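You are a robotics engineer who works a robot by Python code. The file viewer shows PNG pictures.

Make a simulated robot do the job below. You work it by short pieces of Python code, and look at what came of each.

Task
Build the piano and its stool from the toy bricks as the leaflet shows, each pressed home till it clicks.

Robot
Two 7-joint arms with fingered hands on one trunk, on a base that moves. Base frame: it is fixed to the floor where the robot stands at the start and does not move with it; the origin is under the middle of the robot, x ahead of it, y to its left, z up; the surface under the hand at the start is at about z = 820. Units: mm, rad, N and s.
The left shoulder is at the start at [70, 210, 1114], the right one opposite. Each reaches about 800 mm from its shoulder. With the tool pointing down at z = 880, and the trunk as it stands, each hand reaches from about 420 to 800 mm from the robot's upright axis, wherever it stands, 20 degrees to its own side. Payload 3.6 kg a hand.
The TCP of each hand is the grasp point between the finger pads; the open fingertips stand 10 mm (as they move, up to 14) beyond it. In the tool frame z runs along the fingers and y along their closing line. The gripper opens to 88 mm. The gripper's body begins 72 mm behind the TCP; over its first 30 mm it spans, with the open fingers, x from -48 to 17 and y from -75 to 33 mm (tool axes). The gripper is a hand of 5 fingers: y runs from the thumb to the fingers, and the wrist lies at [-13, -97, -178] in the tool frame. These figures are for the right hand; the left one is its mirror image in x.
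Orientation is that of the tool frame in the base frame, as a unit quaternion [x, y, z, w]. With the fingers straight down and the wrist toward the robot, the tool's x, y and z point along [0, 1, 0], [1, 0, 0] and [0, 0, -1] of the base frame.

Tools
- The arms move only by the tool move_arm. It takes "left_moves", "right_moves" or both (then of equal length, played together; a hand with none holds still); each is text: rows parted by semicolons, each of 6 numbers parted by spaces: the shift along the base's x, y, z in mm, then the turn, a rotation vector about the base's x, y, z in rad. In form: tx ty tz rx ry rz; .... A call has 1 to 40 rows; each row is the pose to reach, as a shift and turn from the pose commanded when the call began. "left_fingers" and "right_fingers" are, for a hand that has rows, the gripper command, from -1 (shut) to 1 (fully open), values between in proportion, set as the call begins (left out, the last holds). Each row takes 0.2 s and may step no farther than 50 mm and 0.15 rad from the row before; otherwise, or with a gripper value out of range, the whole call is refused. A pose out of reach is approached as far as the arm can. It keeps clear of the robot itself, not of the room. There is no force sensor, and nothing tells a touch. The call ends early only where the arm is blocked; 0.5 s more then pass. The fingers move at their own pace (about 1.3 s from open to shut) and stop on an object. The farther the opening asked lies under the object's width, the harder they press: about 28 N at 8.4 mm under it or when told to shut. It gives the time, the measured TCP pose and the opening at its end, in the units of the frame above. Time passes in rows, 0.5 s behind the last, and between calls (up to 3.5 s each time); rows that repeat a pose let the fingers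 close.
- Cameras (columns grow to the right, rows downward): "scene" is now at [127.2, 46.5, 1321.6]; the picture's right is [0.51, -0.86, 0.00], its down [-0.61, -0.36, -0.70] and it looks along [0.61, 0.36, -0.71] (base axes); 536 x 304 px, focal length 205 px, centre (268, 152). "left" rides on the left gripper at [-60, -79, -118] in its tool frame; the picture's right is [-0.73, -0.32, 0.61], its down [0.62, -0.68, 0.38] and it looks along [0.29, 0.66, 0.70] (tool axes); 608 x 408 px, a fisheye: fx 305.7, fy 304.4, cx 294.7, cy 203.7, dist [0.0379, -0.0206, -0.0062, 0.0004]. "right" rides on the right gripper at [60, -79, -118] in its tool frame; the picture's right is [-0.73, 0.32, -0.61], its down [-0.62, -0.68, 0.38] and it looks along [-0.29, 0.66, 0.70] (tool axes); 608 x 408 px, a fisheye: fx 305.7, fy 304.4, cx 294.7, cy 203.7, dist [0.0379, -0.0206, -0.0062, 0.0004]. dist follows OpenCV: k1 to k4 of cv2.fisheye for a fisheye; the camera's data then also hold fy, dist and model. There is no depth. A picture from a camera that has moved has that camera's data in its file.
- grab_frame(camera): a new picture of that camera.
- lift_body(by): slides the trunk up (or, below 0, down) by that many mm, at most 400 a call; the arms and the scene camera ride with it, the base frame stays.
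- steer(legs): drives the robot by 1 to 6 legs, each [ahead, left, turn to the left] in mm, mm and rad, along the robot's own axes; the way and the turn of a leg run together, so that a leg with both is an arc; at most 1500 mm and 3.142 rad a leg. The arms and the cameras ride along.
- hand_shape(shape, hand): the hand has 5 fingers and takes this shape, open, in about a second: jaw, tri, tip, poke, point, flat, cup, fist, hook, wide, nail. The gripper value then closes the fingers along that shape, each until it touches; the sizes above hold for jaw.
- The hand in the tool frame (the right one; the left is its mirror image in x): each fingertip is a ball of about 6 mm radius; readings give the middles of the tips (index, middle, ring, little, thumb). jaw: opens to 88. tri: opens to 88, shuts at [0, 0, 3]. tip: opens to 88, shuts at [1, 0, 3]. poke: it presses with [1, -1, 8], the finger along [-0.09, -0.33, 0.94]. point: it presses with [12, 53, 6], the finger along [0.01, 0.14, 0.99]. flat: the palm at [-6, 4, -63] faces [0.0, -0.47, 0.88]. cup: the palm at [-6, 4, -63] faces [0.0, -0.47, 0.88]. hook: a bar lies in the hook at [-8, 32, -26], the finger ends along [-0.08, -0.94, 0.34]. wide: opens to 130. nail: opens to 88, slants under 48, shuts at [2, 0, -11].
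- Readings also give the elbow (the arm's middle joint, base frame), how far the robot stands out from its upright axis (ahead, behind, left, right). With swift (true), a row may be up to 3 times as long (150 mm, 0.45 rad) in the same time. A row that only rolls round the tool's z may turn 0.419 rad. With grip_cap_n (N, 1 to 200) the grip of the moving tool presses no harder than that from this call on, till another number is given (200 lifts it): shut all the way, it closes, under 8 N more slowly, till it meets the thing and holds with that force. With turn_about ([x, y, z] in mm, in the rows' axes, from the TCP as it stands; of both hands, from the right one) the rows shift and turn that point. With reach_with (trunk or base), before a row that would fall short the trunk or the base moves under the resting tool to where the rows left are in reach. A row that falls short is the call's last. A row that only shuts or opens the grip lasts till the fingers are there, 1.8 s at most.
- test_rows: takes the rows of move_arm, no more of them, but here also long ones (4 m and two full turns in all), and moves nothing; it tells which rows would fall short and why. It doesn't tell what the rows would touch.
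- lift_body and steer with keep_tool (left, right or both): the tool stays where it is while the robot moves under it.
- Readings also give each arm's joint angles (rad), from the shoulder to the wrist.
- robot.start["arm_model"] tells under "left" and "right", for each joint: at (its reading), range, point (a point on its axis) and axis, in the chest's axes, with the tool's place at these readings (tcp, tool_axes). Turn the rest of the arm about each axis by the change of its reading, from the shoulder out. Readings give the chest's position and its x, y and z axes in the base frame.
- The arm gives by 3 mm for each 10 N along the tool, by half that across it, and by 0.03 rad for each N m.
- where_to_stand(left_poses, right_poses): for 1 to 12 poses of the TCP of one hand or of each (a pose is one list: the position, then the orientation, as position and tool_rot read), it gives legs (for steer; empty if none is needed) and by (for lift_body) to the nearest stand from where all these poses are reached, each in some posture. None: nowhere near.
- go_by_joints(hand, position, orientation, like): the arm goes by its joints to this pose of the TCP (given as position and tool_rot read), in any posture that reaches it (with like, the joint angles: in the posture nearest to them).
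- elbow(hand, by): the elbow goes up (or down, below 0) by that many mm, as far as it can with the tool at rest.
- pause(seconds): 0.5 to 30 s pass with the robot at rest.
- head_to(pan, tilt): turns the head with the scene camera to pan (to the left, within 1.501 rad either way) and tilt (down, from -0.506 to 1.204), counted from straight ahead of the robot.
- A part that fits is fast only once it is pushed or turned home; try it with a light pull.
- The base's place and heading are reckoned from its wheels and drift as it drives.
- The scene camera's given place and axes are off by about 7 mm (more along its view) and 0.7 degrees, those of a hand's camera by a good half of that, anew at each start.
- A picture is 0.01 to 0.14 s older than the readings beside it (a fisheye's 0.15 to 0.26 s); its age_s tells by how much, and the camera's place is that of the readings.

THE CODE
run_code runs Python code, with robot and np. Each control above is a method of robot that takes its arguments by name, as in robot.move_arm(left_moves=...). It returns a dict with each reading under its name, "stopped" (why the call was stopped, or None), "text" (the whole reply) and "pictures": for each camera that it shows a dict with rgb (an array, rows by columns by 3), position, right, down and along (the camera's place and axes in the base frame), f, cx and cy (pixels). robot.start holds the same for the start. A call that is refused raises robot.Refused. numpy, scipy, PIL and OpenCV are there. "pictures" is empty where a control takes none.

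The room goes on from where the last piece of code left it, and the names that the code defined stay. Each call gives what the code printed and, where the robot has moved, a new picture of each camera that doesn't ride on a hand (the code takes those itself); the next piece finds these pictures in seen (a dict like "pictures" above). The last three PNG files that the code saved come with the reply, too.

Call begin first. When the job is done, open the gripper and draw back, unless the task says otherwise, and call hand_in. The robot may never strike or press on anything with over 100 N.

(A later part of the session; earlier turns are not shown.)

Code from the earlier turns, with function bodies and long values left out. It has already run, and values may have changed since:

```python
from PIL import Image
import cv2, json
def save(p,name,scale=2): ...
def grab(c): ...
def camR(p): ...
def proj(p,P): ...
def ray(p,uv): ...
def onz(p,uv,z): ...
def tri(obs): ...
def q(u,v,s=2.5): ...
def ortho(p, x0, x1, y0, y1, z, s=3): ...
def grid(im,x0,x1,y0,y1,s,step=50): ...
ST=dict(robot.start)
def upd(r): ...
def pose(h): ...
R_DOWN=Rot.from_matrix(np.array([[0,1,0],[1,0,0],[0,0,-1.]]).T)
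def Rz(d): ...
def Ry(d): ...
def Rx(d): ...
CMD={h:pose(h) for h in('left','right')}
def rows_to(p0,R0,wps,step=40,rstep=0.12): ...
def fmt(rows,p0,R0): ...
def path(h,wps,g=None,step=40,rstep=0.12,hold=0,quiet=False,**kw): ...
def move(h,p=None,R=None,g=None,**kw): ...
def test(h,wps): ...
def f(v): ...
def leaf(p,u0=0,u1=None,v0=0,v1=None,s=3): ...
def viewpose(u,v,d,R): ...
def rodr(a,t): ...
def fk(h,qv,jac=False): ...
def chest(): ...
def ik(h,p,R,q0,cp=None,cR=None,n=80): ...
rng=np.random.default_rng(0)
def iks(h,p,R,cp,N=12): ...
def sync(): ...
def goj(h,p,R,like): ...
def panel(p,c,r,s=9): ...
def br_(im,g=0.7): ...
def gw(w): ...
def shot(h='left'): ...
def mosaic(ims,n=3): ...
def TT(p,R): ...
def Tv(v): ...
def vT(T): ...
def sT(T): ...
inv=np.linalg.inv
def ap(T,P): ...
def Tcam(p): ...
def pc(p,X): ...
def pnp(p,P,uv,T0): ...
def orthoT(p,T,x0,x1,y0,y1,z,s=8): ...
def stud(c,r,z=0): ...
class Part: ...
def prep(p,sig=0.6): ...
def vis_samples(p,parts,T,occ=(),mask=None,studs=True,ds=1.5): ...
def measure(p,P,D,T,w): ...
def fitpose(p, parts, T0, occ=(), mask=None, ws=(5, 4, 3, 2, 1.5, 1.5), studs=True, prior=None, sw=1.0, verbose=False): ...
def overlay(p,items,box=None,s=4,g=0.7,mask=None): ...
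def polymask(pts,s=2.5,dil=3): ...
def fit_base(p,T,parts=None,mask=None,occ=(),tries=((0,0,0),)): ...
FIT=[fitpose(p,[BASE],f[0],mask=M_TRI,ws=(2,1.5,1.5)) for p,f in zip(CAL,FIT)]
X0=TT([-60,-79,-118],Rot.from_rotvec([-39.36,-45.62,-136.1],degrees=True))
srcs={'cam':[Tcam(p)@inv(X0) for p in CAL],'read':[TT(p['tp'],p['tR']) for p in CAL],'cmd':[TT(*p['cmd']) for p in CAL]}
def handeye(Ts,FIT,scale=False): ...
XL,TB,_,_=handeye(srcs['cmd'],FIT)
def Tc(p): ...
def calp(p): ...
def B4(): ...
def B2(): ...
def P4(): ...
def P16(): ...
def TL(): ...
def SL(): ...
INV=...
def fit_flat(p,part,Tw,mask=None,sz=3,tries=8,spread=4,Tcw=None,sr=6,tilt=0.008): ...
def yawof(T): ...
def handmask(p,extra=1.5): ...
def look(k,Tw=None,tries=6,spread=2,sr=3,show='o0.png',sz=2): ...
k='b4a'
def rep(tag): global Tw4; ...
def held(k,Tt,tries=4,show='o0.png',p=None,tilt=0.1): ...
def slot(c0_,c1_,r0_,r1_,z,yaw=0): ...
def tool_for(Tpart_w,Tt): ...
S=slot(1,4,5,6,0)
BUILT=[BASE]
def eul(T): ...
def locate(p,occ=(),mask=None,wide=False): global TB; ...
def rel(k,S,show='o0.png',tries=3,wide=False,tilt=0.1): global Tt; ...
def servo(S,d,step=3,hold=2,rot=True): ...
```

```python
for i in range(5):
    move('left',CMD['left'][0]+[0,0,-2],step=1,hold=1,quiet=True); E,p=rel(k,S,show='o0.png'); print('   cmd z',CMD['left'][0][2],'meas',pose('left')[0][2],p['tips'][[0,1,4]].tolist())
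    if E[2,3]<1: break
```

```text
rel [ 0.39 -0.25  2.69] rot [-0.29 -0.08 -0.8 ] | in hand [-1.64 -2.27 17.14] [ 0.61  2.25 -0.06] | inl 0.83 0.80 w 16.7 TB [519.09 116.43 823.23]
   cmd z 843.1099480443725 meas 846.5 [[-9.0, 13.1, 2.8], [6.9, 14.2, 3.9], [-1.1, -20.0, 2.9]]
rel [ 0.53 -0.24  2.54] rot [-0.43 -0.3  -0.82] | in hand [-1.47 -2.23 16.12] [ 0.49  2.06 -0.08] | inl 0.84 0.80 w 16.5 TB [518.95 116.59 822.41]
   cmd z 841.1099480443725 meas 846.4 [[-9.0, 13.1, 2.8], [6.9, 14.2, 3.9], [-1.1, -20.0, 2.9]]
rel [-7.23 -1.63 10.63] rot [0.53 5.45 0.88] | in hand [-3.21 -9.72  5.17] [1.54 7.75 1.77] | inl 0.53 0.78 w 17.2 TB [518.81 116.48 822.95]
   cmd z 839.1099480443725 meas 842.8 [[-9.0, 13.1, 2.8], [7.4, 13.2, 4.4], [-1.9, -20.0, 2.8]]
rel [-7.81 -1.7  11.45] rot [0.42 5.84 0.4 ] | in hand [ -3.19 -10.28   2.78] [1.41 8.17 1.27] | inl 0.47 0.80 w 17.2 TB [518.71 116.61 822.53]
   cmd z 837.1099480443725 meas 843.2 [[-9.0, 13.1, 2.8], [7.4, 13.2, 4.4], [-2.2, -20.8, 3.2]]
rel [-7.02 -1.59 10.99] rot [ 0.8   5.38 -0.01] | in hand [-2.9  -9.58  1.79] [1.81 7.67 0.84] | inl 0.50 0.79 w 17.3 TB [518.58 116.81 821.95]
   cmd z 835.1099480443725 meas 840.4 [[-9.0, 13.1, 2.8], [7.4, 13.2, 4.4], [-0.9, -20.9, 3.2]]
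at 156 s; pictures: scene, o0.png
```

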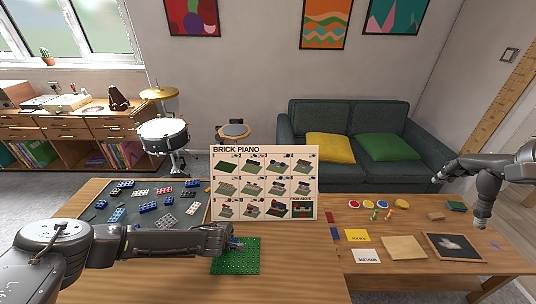

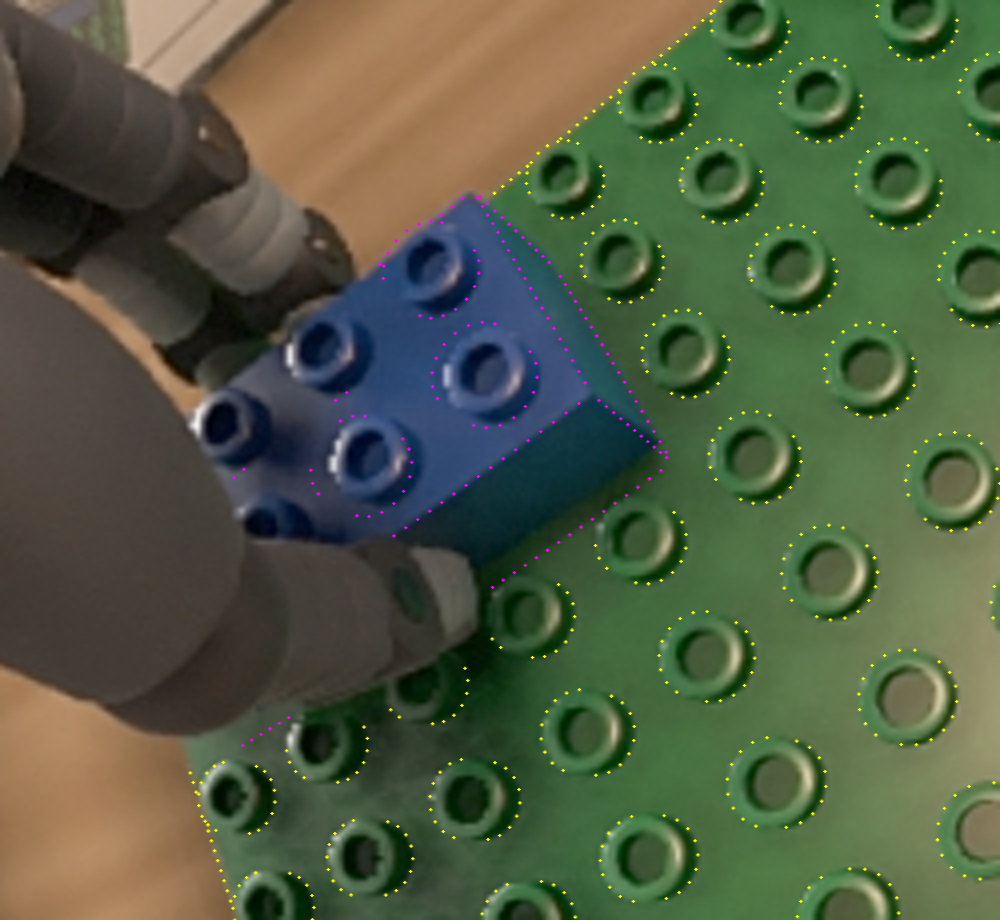

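```python
def placed(k,S,show='o0.png',p=None,zs=(0,2.8,4.5),mask=None,wide=False,sp=(4,4,5,.08,.08,.15)):
    p=shot() if p is None else p; m=handmask(p,1) if mask is None else mask
    part=INV[k][0]
    Tb,infb=locate(p,occ=[part.at(inv(Tc(p))@TB@S@TT([0,0,2],np.eye(3)))],mask=m,wide=wide)
    best=None; occ=[o.at(Tb@o.T) for o in BUILT[1:]]
    for z in zs:
        T0=Tb@S@TT([0,0,z],np.eye(3))
        T,inf=fitpose(p,[part],T0,mask=m,occ=[o for o in occ if (inv(Tb)@o.T)[2,3]>S[2,3]-0.5 or (inv(Tb)@o.T)[2,3]+o.h>S[2,3]+1],ws=(4,3,2,1.5,1.5),prior=(T0,sp))
        if best is None or inf['inl']>best[1]['inl']: best=(T,inf)
    T,inf=best; E=inv(S)@inv(Tb)@T
    print('placed',k,E[:3,3],'rot',eul(E),'inl %.2f %.2f n %d'%(inf['inl'],infb['inl'],inf['n']),'TB',TB[:3,3],round(yawof(TB),2))
    if show:
        uv=pc(p,ap(T,inf['P'])); c=uv.mean(0)
        Image.fromarray(overlay(p,[(pc(p,ap(Tb,infb['P'])),(255,255,0)),(uv,(255,0,255))],(c[0]-125,c[1]-110,c[0]+125,c[1]+110),4)).save(show)
    return E,p
E,p=placed(k,S,show=None)
move('left',CMD['left'][0]+[0,0,5],step=1.5,hold=1,quiet=True)
move('left',g=gw(46),hold=4,quiet=True); E,p=placed(k,S,show=None)
move('left',CMD['left'][0]+[0,0,35],step=10,hold=1,quiet=True); E,p=placed(k,S,show='o0.png')
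move('left',CMD['left'][0]+[0,45,-5],step=20,hold=1,quiet=True); E,p=placed(k,S,show='o1.png')
```

```text
placed b4a [ 0.57 -0.23  2.55] rot [-0.3  -0.15 -0.78] inl 0.82 0.79 n 160 TB [518.58 116.81 821.94] 3.35
BASE FIT POOR 0.18253766575481656
placed b4a [-1.82 -1.77  5.79] rot [-2.84  1.91 -0.98] inl 0.33 0.18 n 225 TB [518.58 116.81 821.94] 3.35
BASE FIT POOR 0.21079804210733008
placed b4a [ 1.46 -1.71  4.54] rot [-5.76 -2.99 -0.58] inl 0.32 0.21 n 264 TB [518.58 116.81 821.94] 3.35
BASE FIT POOR 0.19238770354498705
placed b4a [-5.06  0.88  7.04] rot [1.59 9.26 2.67] inl 0.42 0.19 n 313 TB [518.58 116.81 821.94] 3.35
at 163 s; pictures: scene, o0.png, o1.png
```

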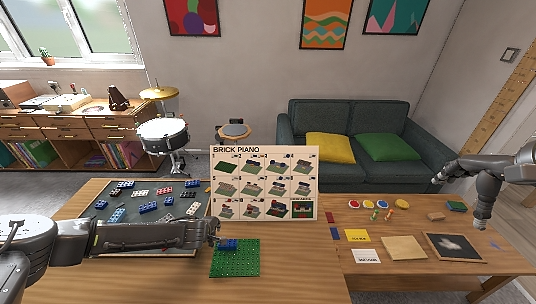

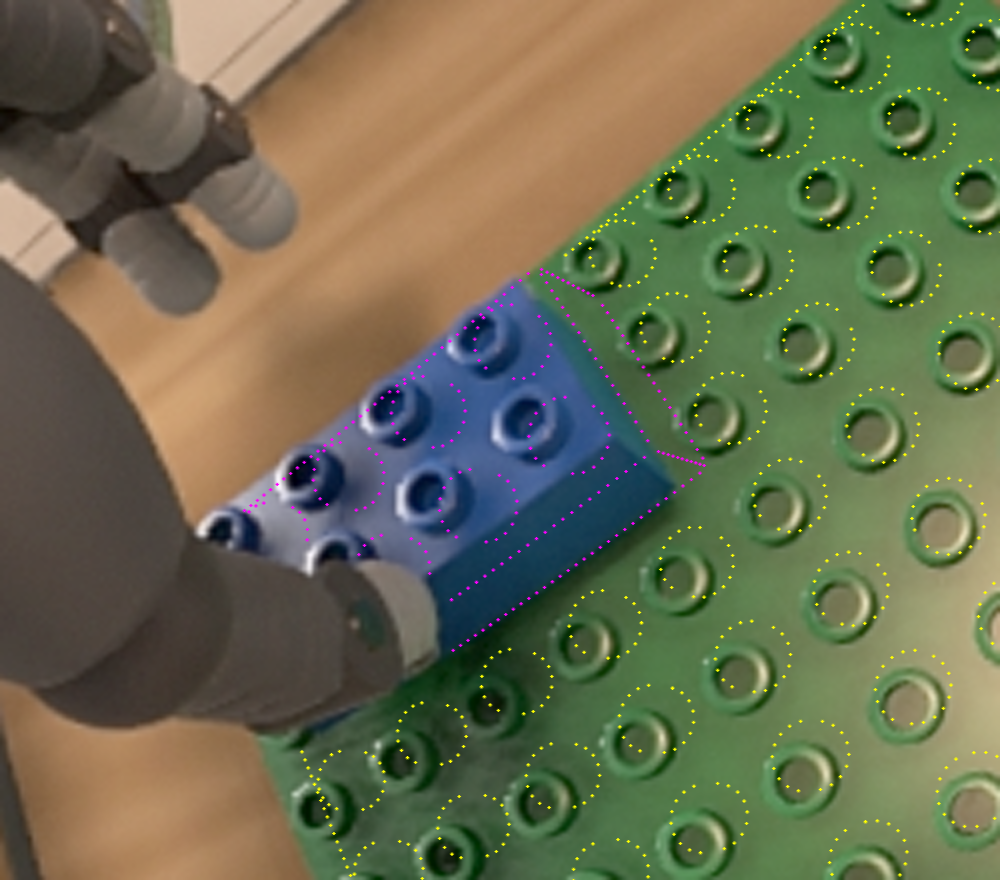

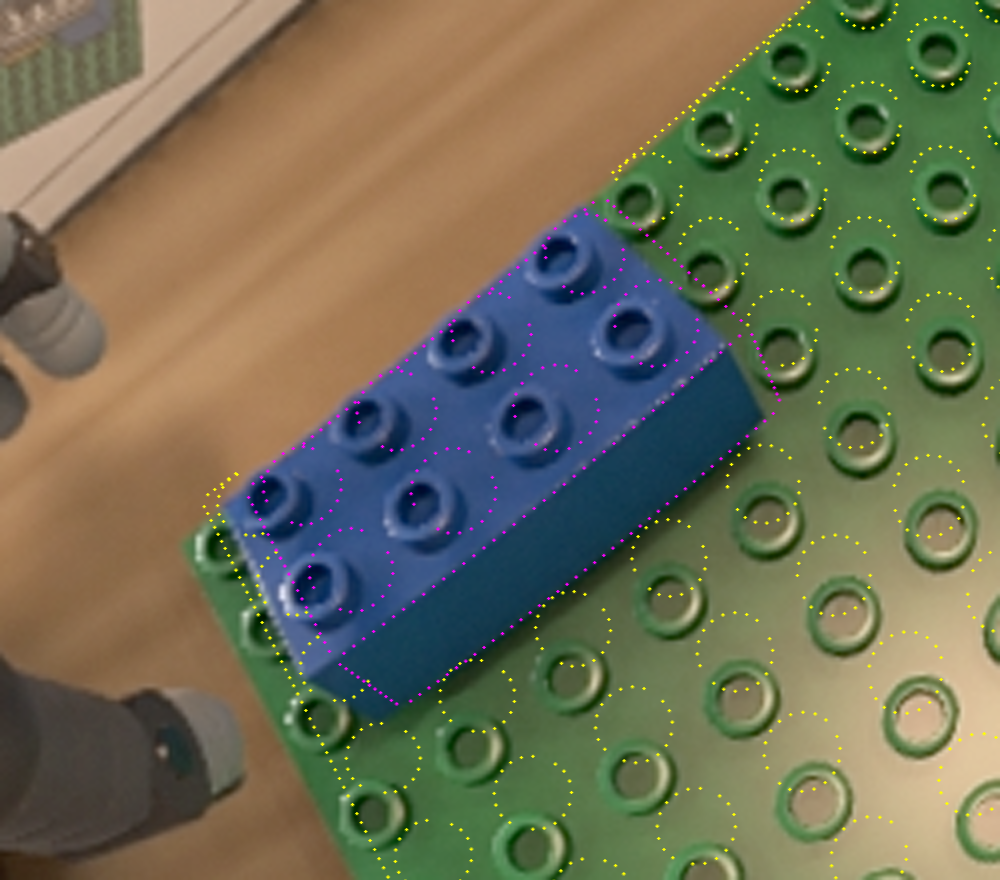

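```python
Xc,TBm,_,_=handeye(srcs['cam'],FIT); DC=inv(X0)@Xc
def Tm(p): return Tcam(p)@DC
TB=TT([519.3,116.3,827.6],Rz(3.3))
def locate(p,occ=(),mask=None,wide=False):
    global TB,TBm
    m=handmask(p,2.5) if mask is None else mask
    best=None; starts=[inv(Tm(p))@TBm,inv(Tc(p))@TB]
    for i in range(10):
        T0=starts[i%2]
        d=np.r_[rng.normal(0,3 if wide else 1.5,2),rng.normal(0,1),0,0,0]*(i>1)
        T=T0@Tv(d)
        if wide or i>3: T,inf=fitpose(p,BUILT,T,mask=m,occ=occ,studs=False,ws=(14,10,7,5,3),prior=(T0,[5,5,2,.005,.005,.02]))
        T,inf=fitpose(p,BUILT,T,mask=m,occ=occ,ws=(5,4,3,2,1.5,1.5),prior=(T0,[4,4,3,.01,.01,.02]))
        if best is None or inf['inl']>best[1]['inl']: best=(T,inf)
        if inf['inl']>0.66: break
    T,inf=best
    if inf['inl']>0.55: TB=Tc(p)@T; TBm=Tm(p)@T
    else: print('BASE FIT POOR',inf['inl'])
    return T,inf
E,p=placed(k,S,show='o0.png')
move('left',(560,110,880),Rz(-60)*R_DOWN,hold=2,quiet=True); E,p=placed(k,S,show='o1.png')
```

```text
placed b4a [-2.13  0.21  6.2 ] rot [-0.02  4.88 -0.07] inl 0.35 0.82 n 324 TB [512.71 118.96 827.27] 5.14
placed b4a [1.63 0.06 5.63] rot [ 0.7  -2.98  0.03] inl 0.36 0.79 n 260 TB [511.67 116.19 826.83] 4.9
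at 166 s; pictures: scene, o0.png, o1.png
```

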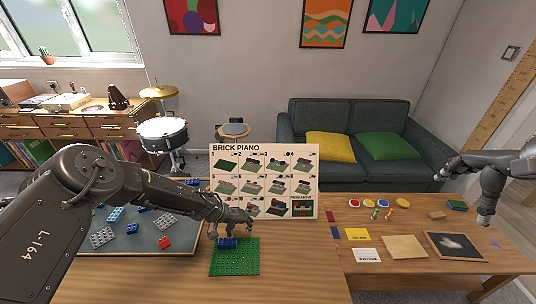

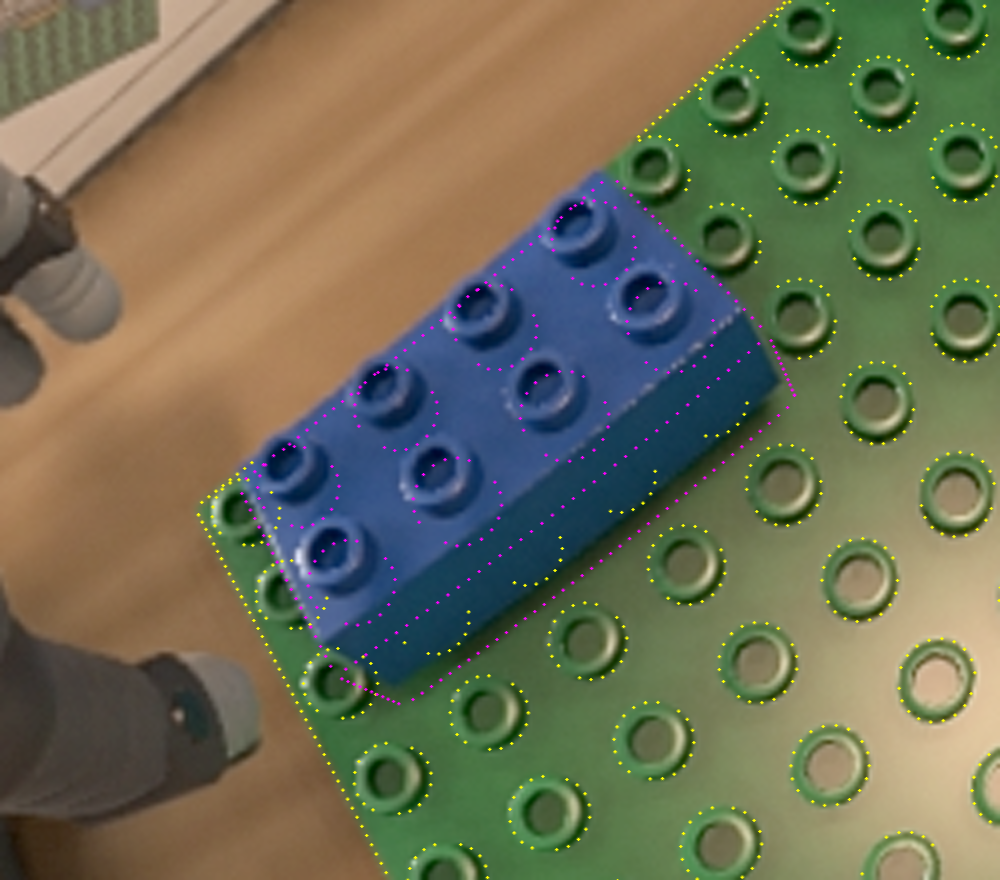

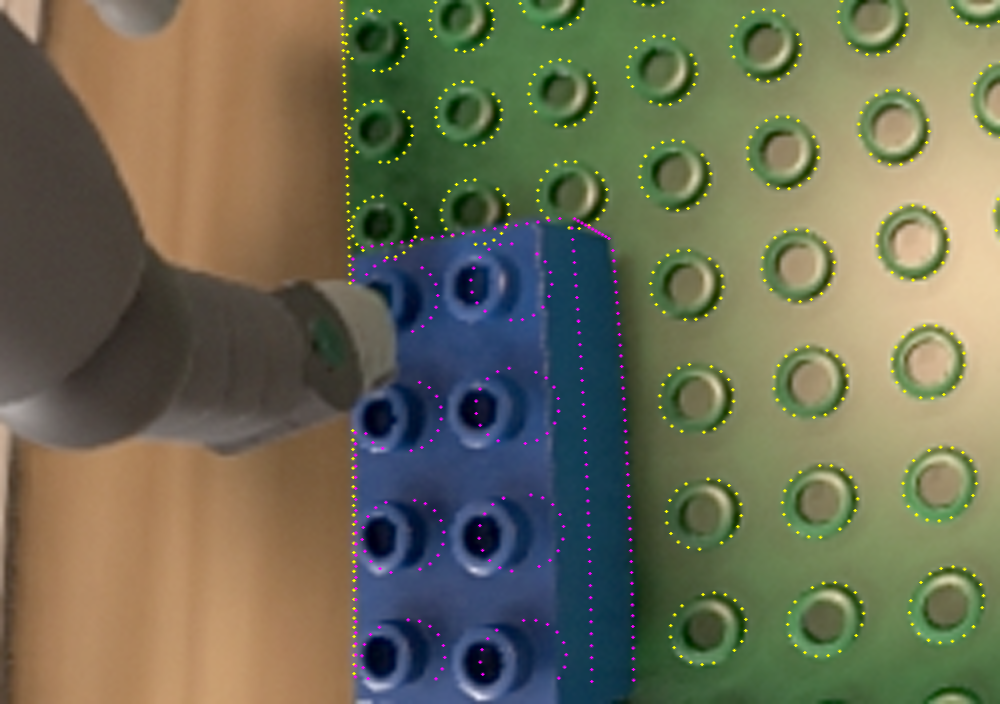

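```python
def placed(k,S,show='o0.png',p=None,zs=(0,2.8,4.5),mask=None,wide=False,sp=(4,4,5,.08,.08,.15),search=12):
    p=shot() if p is None else p; m=handmask(p,1) if mask is None else mask
    part=INV[k][0]
    Tb,infb=locate(p,occ=[part.at(inv(Tm(p))@TBm@S@TT([0,0,2],np.eye(3)))],mask=m,wide=wide)
    best=None; occ=[o.at(Tb@o.T) for o in BUILT[1:] if o.T[2,3]+o.h>S[2,3]+1]
    starts=[np.array([0,0,z,0,0,0.]) for z in zs]+[np.r_[rng.normal(0,3.5,2),4,0,0,rng.normal(0,.05)] for i in range(search)]
    for i,d in enumerate(starts):
        if i>=len(zs) and best[1]['inl']>0.68: break
        T0=Tb@S@Tv(d); T=T0
        if i>=len(zs): T,inf=fitpose(p,[part],T0,mask=m,occ=occ,studs=False,ws=(8,6,4,3),prior=(T0,[4,4,.5,.01,.01,.1]))
        T,inf=fitpose(p,[part],T,mask=m,occ=occ,ws=(4,3,2,1.5,1.5),prior=(T0,sp))
        if best is None or inf['inl']>best[1]['inl']: best=(T,inf)
    T,inf=best; E=inv(S)@inv(Tb)@T
    print('placed',k,E[:3,3],'rot',eul(E),'inl %.2f %.2f n %d'%(inf['inl'],infb['inl'],inf['n']),'TB',TB[:3,3],round(yawof(TB),2))
    if show:
        uv=pc(p,ap(T,inf['P'])); c=uv.mean(0)
        Image.fromarray(overlay(p,[(pc(p,ap(Tb,infb['P'])),(255,255,0)),(uv,(255,0,255))],(c[0]-125,c[1]-110,c[0]+125,c[1]+110),4)).save(show)
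    return E,p
E,p=placed(k,S,show='o0.png')
move('left',(550,185,875),R_DOWN,hold=2,quiet=True); E,p=placed(k,S,show='o1.png')
```

```text
placed b4a [1.38 0.02 5.52] rot [-0.6  -0.22 -0.47] inl 0.36 0.79 n 258 TB [511.66 116.19 826.85] 4.9
placed b4a [2.01 0.32 3.89] rot [0.77 0.11 0.26] inl 0.38 0.80 n 329 TB [512.53 117.61 826.17] 5.66
at 168 s; pictures: scene, o0.png, o1.png
```

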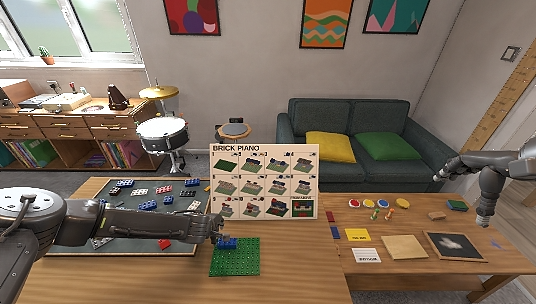

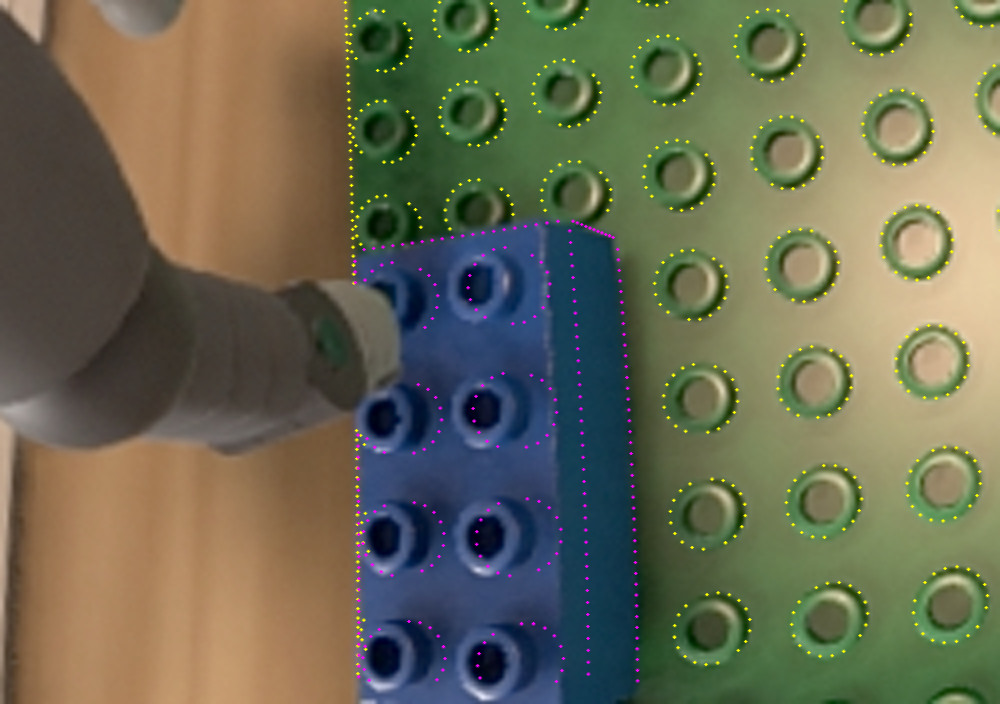

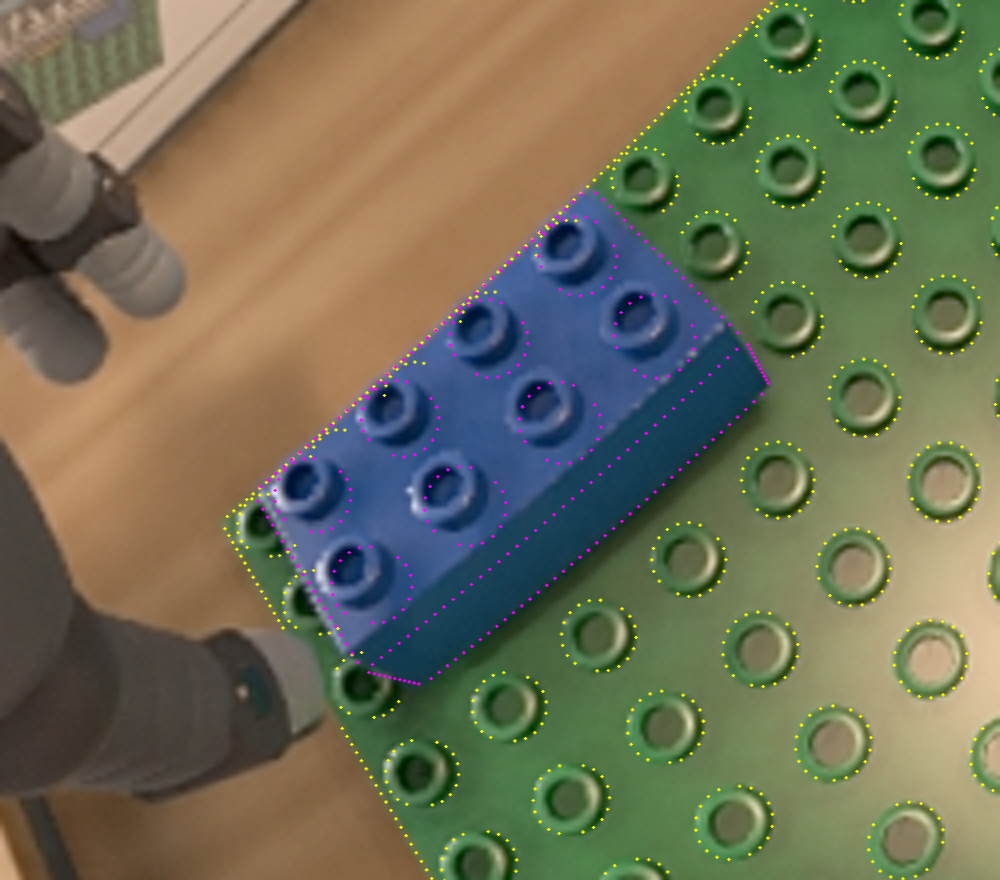

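```python
def freefit(p,part,T0,mask,occ=(),N=40,st=(3,3,2),sr=(.1,.1,.06)):
    best=None
    for i in range(N):
        T1=T0@Tv(np.r_[rng.normal(0,1,3)*st,rng.normal(0,1,3)*sr])
        try: T,inf=fitpose(p,[part],T1,mask=mask,occ=occ,ws=(7,5,4,3,2,1.5),prior=(T1,[5,5,5,.15,.15,.15]))
        except Exception: continue
        if best is None or inf['inl']>best[1]['inl']: best=(T,inf)
        if inf['inl']>0.75: break
    return best
Tb=inv(Tc(p))@TB
T,inf=freefit(p,INV[k][0],Tb@S@Tv([2,0,5,0,0.1,0]),handmask(p)); E=inv(S)@inv(Tb)@T; print(sT(E),inf['inl'])
uv=pc(p,ap(T,inf['P'])); c=uv.mean(0)
Image.fromarray(overlay(p,[(uv,(255,0,255))],(c[0]-125,c[1]-110,c[0]+125,c[1]+110),4)).save('o0.png')
```

```text
[0.51 0.45 4.8 ] rot [0.7  9.99 0.22] 0.8375125719404747
at 168 s; pictures: o0.png
```

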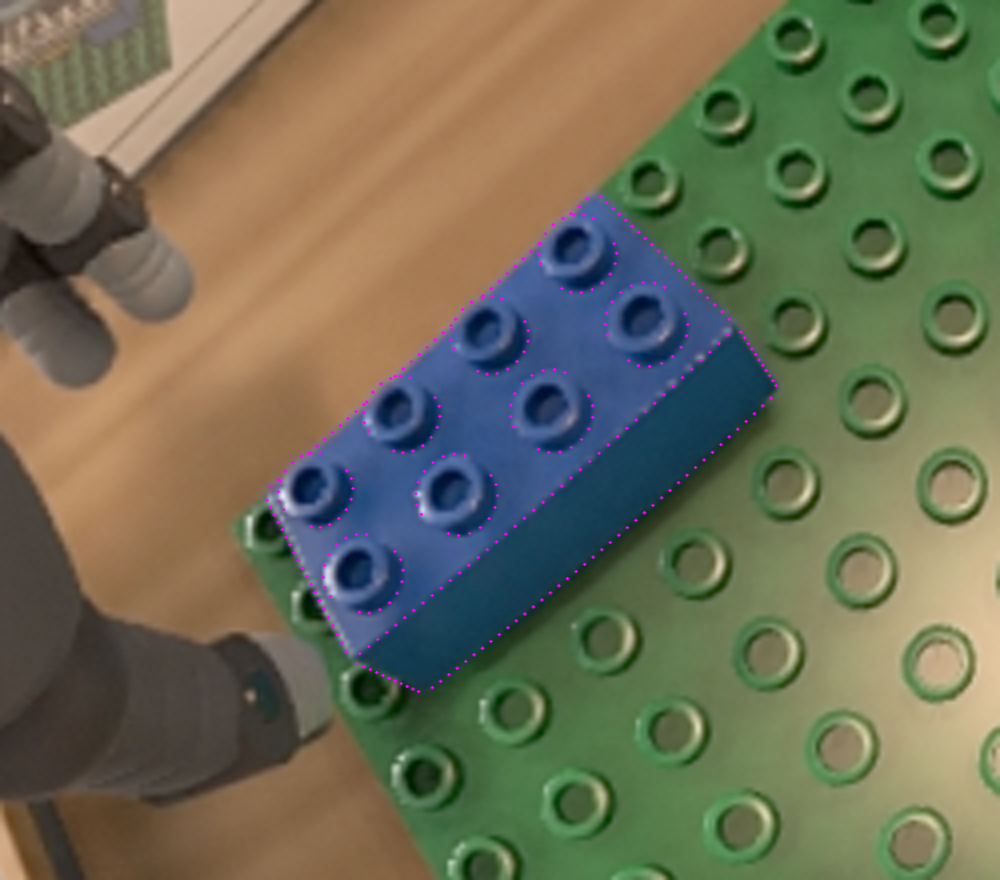

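```python
move('left',(545,150,885),R_DOWN,hold=1,quiet=True)
r=upd(robot.hand_shape(shape='poke',hand='left')); print(ST['left_fingertips'],ST['left_grip_width'])
p=shot(); Image.fromarray(overlay(p,[(pc(p,ap(inv(XL),p['tips'])),(255,0,255))],None,2.5)).save('o0.png')
```

```text
[[-2.2, 3.2, 3.2], [8.0, -2.2, -35.1], [21.1, -5.7, -41.3], [32.2, -6.4, -45.5], [-9.4, 0.3, -32.1]] 0.3
at 171 s; pictures: scene, o0.png
```

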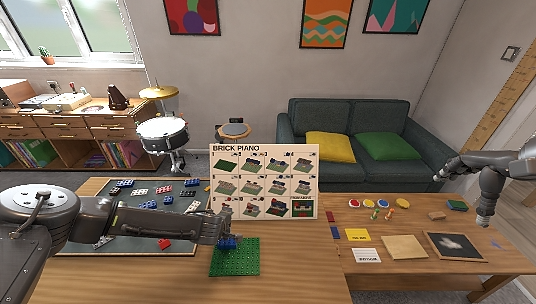

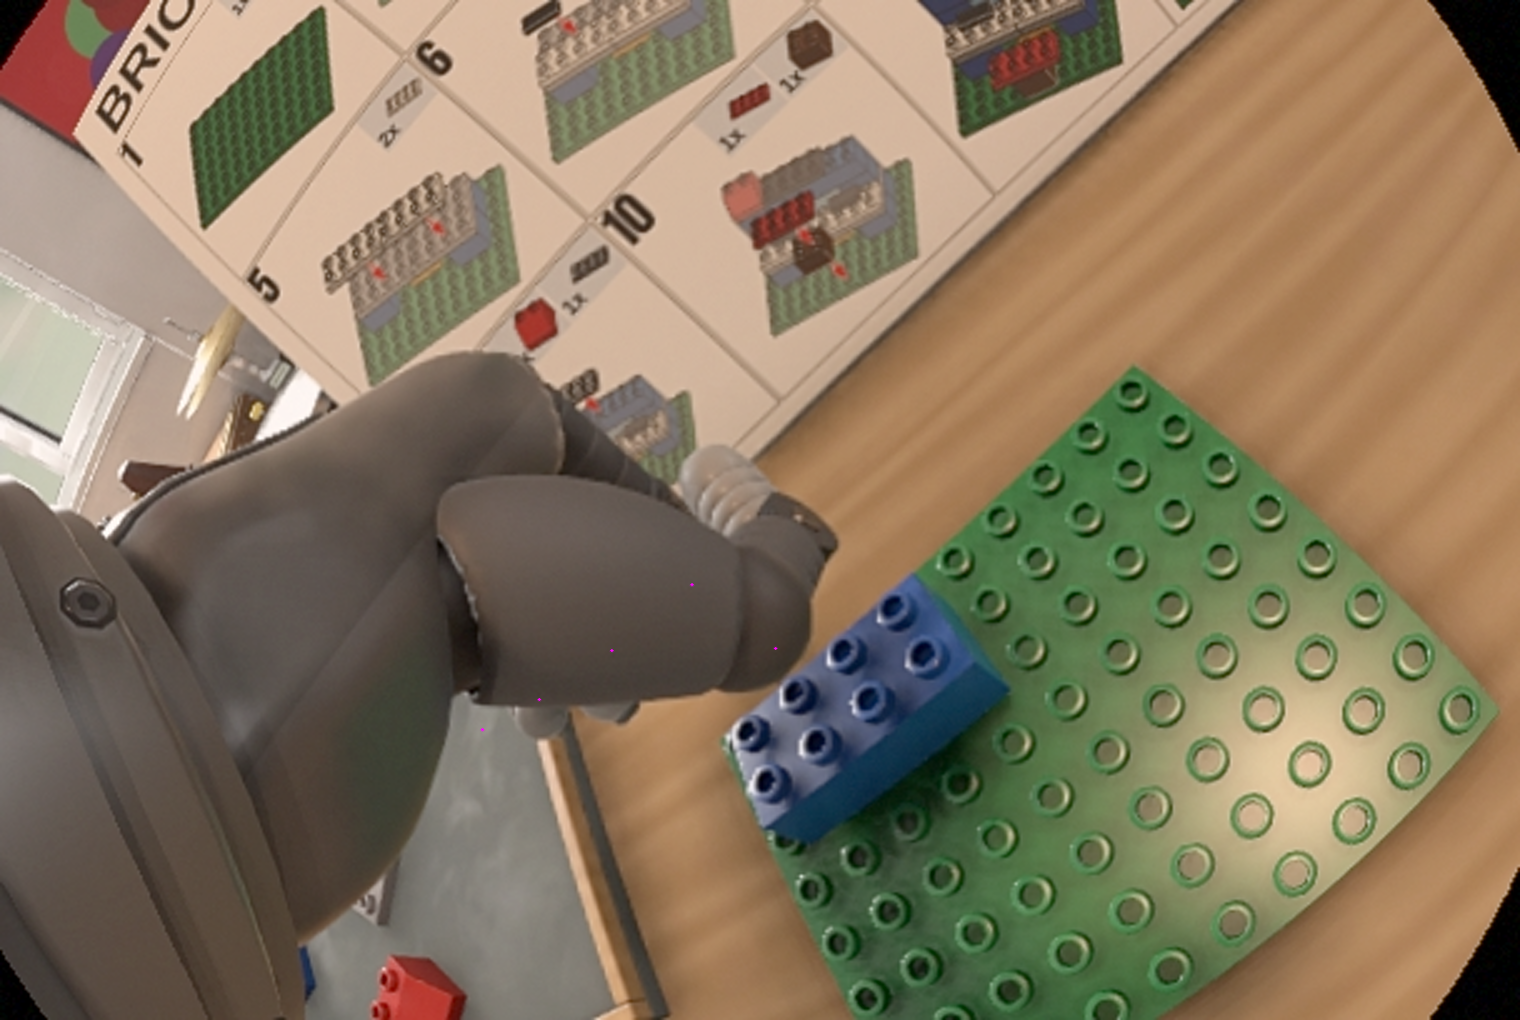

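```python
M_POKE=polymask([(0,470),(120,540),(180,480),(440,355),(510,350),(560,380),(680,450),(730,440),(840,535),(812,590),(808,650),(760,700),(640,705),(640,725),(560,742),(510,735),(450,740),(400,850),(305,940),(305,1020),(0,1020)])
def track(k,S,E0,mask,show=None,N=12):
    p=shot(); part=INV[k][0]
    Tb,infb=locate(p,occ=[part.at(inv(Tm(p))@TBm@S@E0)],mask=mask)
    occ=[o.at(Tb@o.T) for o in BUILT[1:] if o.T[2,3]+o.h>S[2,3]+1]
    best=None
    for i,E1 in enumerate([E0,np.eye(4),Tv([0,0,2.8,0,0,0])]):
        T0=Tb@S@E1
        T,inf=fitpose(p,[part],T0,mask=mask,occ=occ,ws=(4,3,2,1.5,1.5),prior=(T0,[3,3,3,.08,.08,.1]))
        if best is None or inf['inl']>best[1]['inl']: best=(T,inf)
    if best[1]['inl']<0.65:
        b=freefit(p,part,Tb@S@E0,mask,occ,N=N,st=(1.5,1.5,2),sr=(.06,.06,.04))
        if b[1]['inl']>best[1]['inl']: best=b
    T,inf=best; E=inv(S)@inv(Tb)@T
    print('trk',E[:3,3],'rot',eul(E),'inl %.2f %.2f n %d'%(inf['inl'],infb['inl'],inf['n']),'TB',TB[:3,3],round(yawof(TB),2),'cmdz %.1f'%CMD['left'][0][2],p['tips'][0])
    if show:
        Image.fromarray(overlay(p,[(pc(p,ap(Tb,infb['P'])),(255,255,0)),(pc(p,ap(T,inf['P'])),(255,0,255))],(220,150,470,380),4)).save(show)
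    return E,p
E,p=track(k,S,E,M_POKE)
POKE=np.array([-2.2,4.8,3.2])
Rp=Rz(yawof(TB))*R_DOWN
def pokepos(Pb): return ap(TB,Pb)-Rp.apply(POKE)
tgt=S[:3,3]+[1.5,0,35]
move('left',pokepos(tgt),Rp,step=8,hold=2,quiet=True); E,p=track(k,S,E,M_POKE)
P0=pokepos(tgt); z0=TB[2,3]
for dz in(4,7,10,13,16):
    move('left',P0-[0,0,dz],step=1.5,hold=1,quiet=True); E,p=track(k,S,E,M_POKE,show='o0.png')
    if E[2,3]<1: break
```

```text
trk [0.44 0.41 4.56] rot [ 0.16 10.56  0.01] inl 0.83 0.83 n 327 TB [512.36 117.82 826.87] 4.89 cmdz 885.0 [-2.2  3.2  3.2]
trk [0.51 0.4  4.57] rot [ 0.01 10.39 -0.04] inl 0.74 0.82 n 242 TB [512.56 118.04 826.56] 5.01 cmdz 865.0 [-1.2  1.   2.1]
trk [0.51 0.38 4.32] rot [-0.03  9.03 -0.02] inl 0.71 0.82 n 232 TB [512.59 117.6  825.78] 4.92 cmdz 860.7 [-1.2  1.   2.1]
trk [0.57 0.45 3.24] rot [ 0.04  3.61 -0.11] inl 0.72 0.81 n 241 TB [512.72 117.16 825.3 ] 4.91 cmdz 857.7 [-1.2  1.   2.1]
trk [0.81 0.49 2.11] rot [ 0.07  0.72 -0.07] inl 0.70 0.81 n 240 TB [511.84 118.01 825.18] 4.93 cmdz 854.7 [-1.9 -1.8  2.9]
trk [0.82 0.5  2.01] rot [-0.06 -0.06 -0.04] inl 0.70 0.82 n 244 TB [511.4  117.94 822.07] 4.92 cmdz 851.7 [-2.2 -1.3  1.6]
trk [0.98 0.52 1.49] rot [-0.07 -0.56  0.  ] inl 0.70 0.82 n 244 TB [511.18 117.86 820.07] 4.9 cmdz 848.7 [-1.1 -2.7  0.6]
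at 176 s; pictures: scene, o0.png
```

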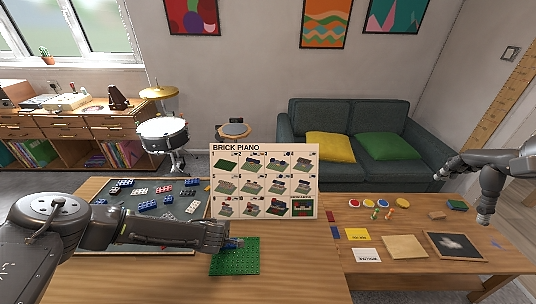

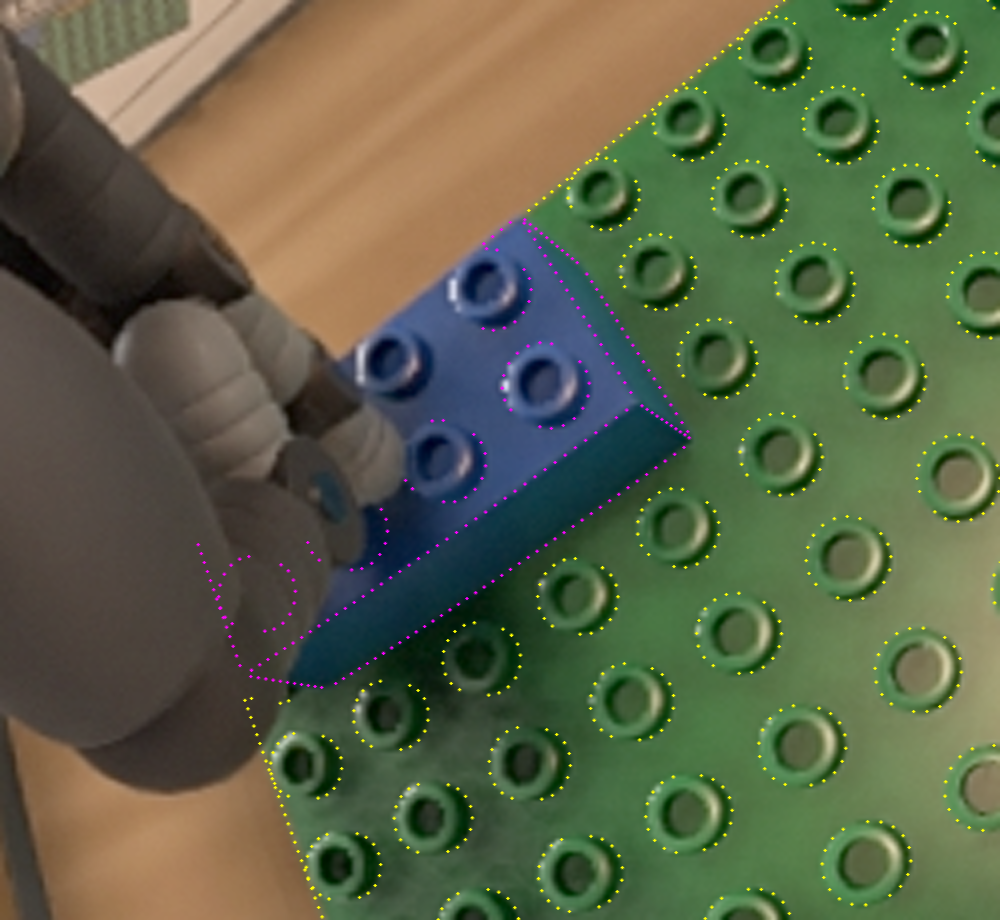

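```python
def o2(u,v): return ((u/4+220)*2.5,(v/4+150)*2.5)
M_POKE=polymask([(0,470),(120,540),(180,480),(440,355),(510,350),o2(30,40),o2(190,200),o2(250,280),o2(340,350),o2(405,440),o2(400,490),o2(365,510),o2(360,550),o2(330,580),o2(290,670),o2(265,750),o2(180,795),o2(70,750),(450,740),(400,850),(305,940),(305,1020),(0,1020)])
E,p=track(k,S,E,M_POKE)
for dz in(18,20,22):
    move('left',P0-[0,0,dz],step=1,hold=1,quiet=True); E,p=track(k,S,E,M_POKE,show='o0.png')
    if E[2,3]<0.3: break
```

```text
trk [0.91 0.5  1.69] rot [-0.   -0.6  -0.01] inl 0.89 0.82 n 216 TB [511.18 117.86 820.08] 4.91 cmdz 848.7 [-1.1 -2.7  0.6]
trk [0.72 0.39 0.95] rot [ 2.69 -0.55 -0.05] inl 0.79 0.81 n 219 TB [510.33 118.61 819.34] 4.91 cmdz 846.7 [-2.5 -0.6  2.3]
trk [0.67 0.36 0.96] rot [ 2.41 -0.52 -0.02] inl 0.86 0.82 n 214 TB [511.07 118.7  817.54] 4.93 cmdz 844.7 [-2.4 -2.1  2.2]
trk [ 0.56  0.22 -0.14] rot [-0.15 -0.55 -0.04] inl 0.84 0.82 n 212 TB [511.92 118.15 816.74] 4.88 cmdz 842.7 [-1.5 -1.3  1.9]
at 179 s; pictures: scene, o0.png
```

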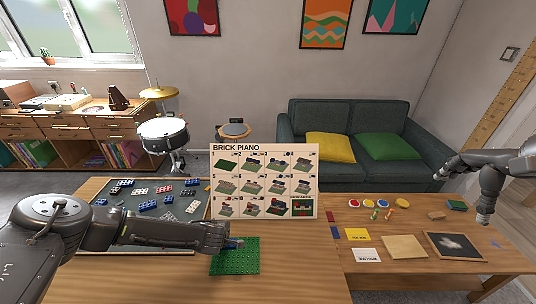

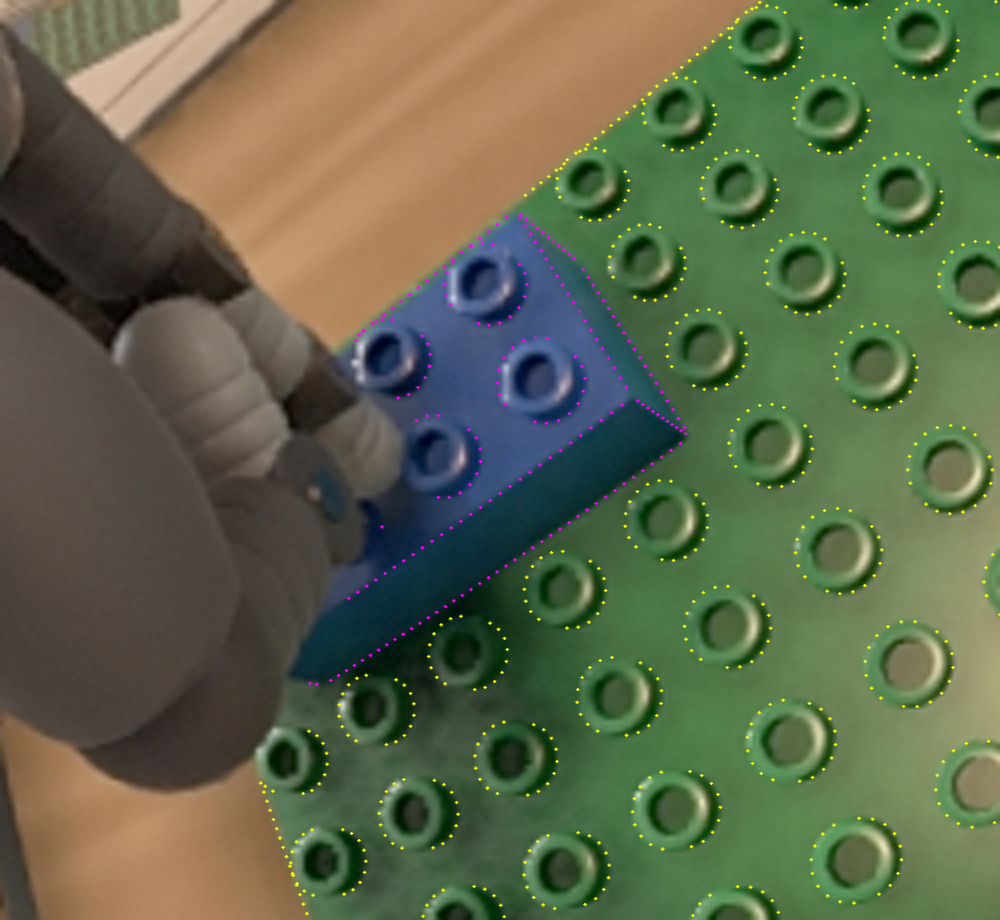

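```python
move('left',P0-[0,0,25],step=1,hold=2,quiet=True); E,p=track(k,S,E,M_POKE)
move('left',P0+[0,0,10],step=5,hold=2,quiet=True); E,p=track(k,S,E,M_POKE)
move('left',P0+[-10,40,15],step=20,hold=2,quiet=True); E,p=track(k,S,E,M_POKE)
Image.fromarray(overlay(p,[],(260,150,510,380),4)).save('o0.png')
move('left',(560,110,880),Rz(-60)*R_DOWN,hold=2,quiet=True); E,p=track(k,S,E,M_POKE)
Image.fromarray(overlay(p,[],(260,170,510,400),4)).save('o1.png')
```

```text
trk [ 0.64  0.29 -0.35] rot [-0.14 -0.45 -0.03] inl 0.85 0.82 n 212 TB [511.76 118.17 813.86] 4.86 cmdz 839.7 [-1.5 -1.3  1.9]
trk [ 0.72  0.36 -0.65] rot [-0.13 -0.46  0.04] inl 0.89 0.82 n 260 TB [518.54 121.29 826.33] 4.25 cmdz 874.7 [-2.4  0.   2.9]
trk [0.55 0.28 0.19] rot [ 0.4  -1.   -0.01] inl 0.86 0.80 n 329 TB [518.16 122.14 825.64] 4.22 cmdz 879.7 [-2.4  0.   2.9]
trk [ 0.46 -0.12  0.16] rot [-0.3  -0.84 -0.18] inl 0.80 0.78 n 275 TB [519.04 120.38 825.69] 3.77 cmdz 880.0 [-2.4  0.   2.9]
at 187 s; pictures: scene, o0.png, o1.png
```

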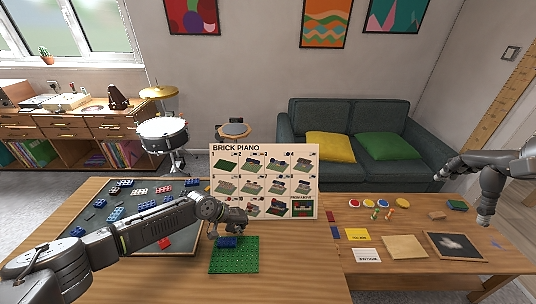

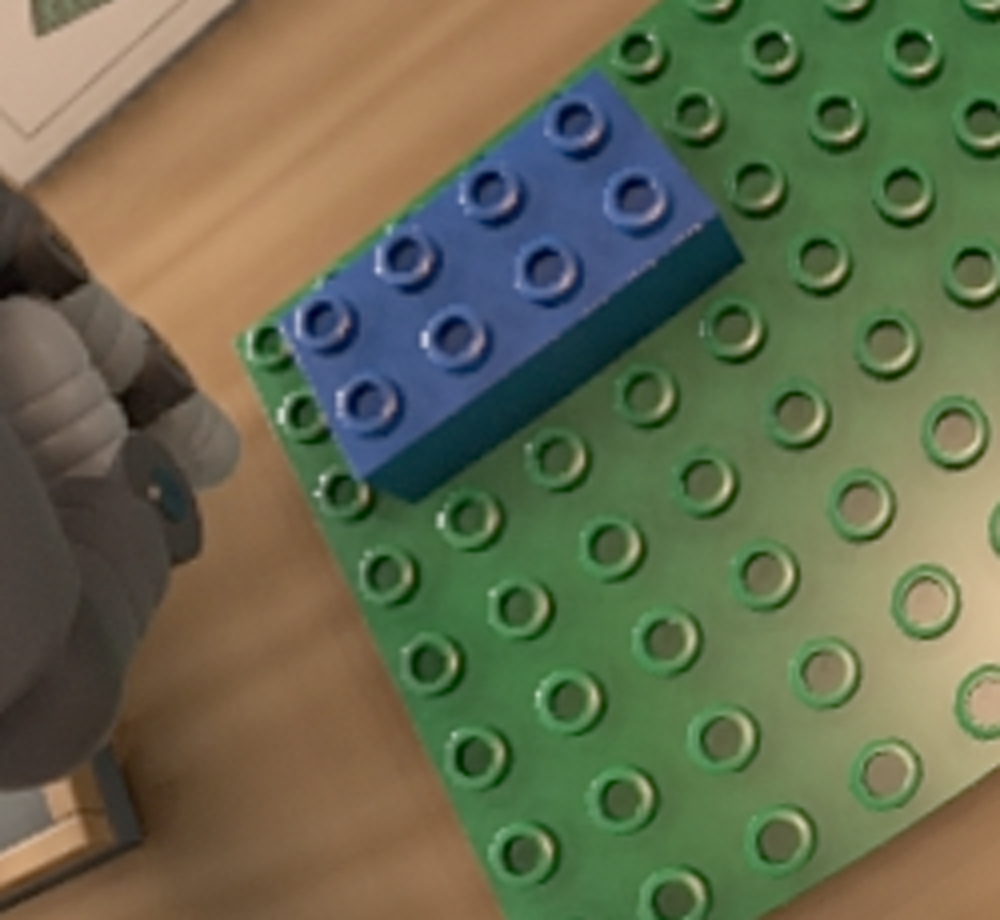

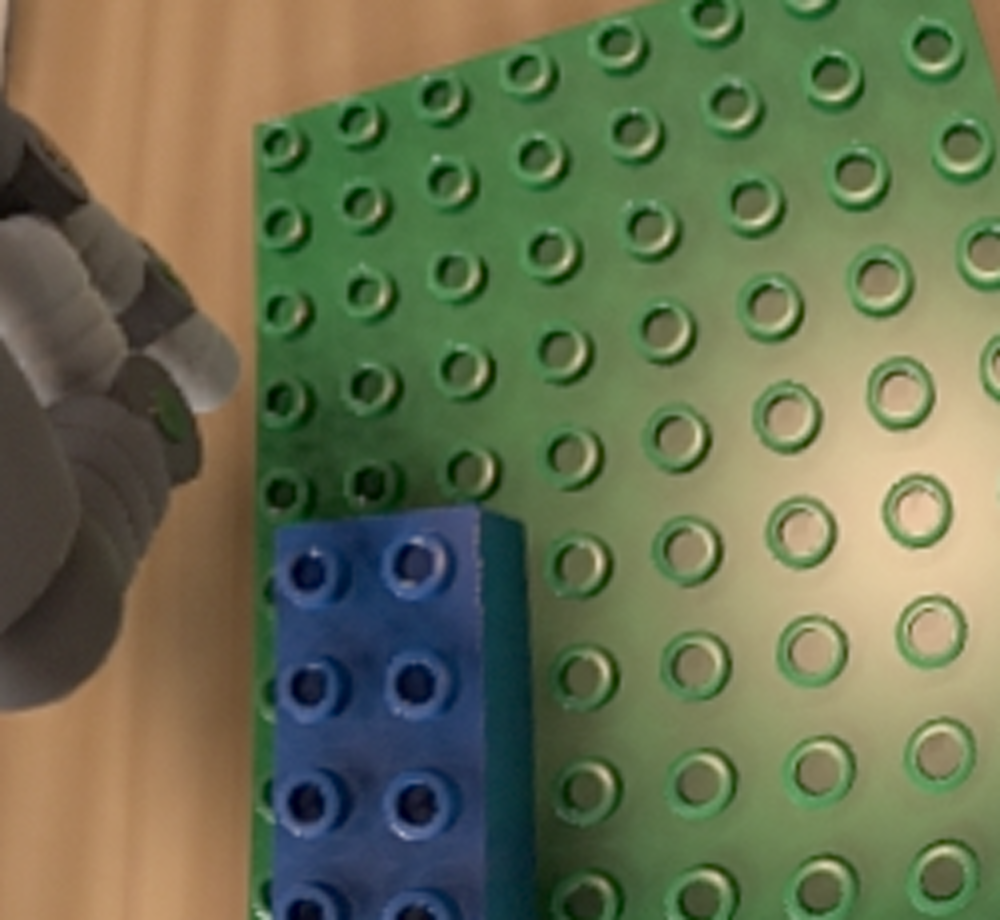

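```python
BUILT.append(INV['b4a'][0].at(S)); BUILT[-1].name='b4a'
move('left',(480,300,1000),R_DOWN,quiet=True)
ims=[];HV=[]
for pan,tilt in [(0,1.2),(1.4,0.9),(-1.4,0.9),(0.7,1.0)]:
    upd(robot.head_to(pan=pan,tilt=tilt)); upd(robot.pause(seconds=0.5)); p=shot('scene'); HV.append(p); ims.append(cv2.resize(br_(p['rgb']),None,fx=1.7,fy=1.7,interpolation=cv2.INTER_CUBIC))
Image.fromarray(mosaic(ims,2)).save('o0.png'); print(ST['stands out'])
```

```text
[517.0, 267.0, 570.0, 582.0]
at 200 s; pictures: scene, o0.png
```

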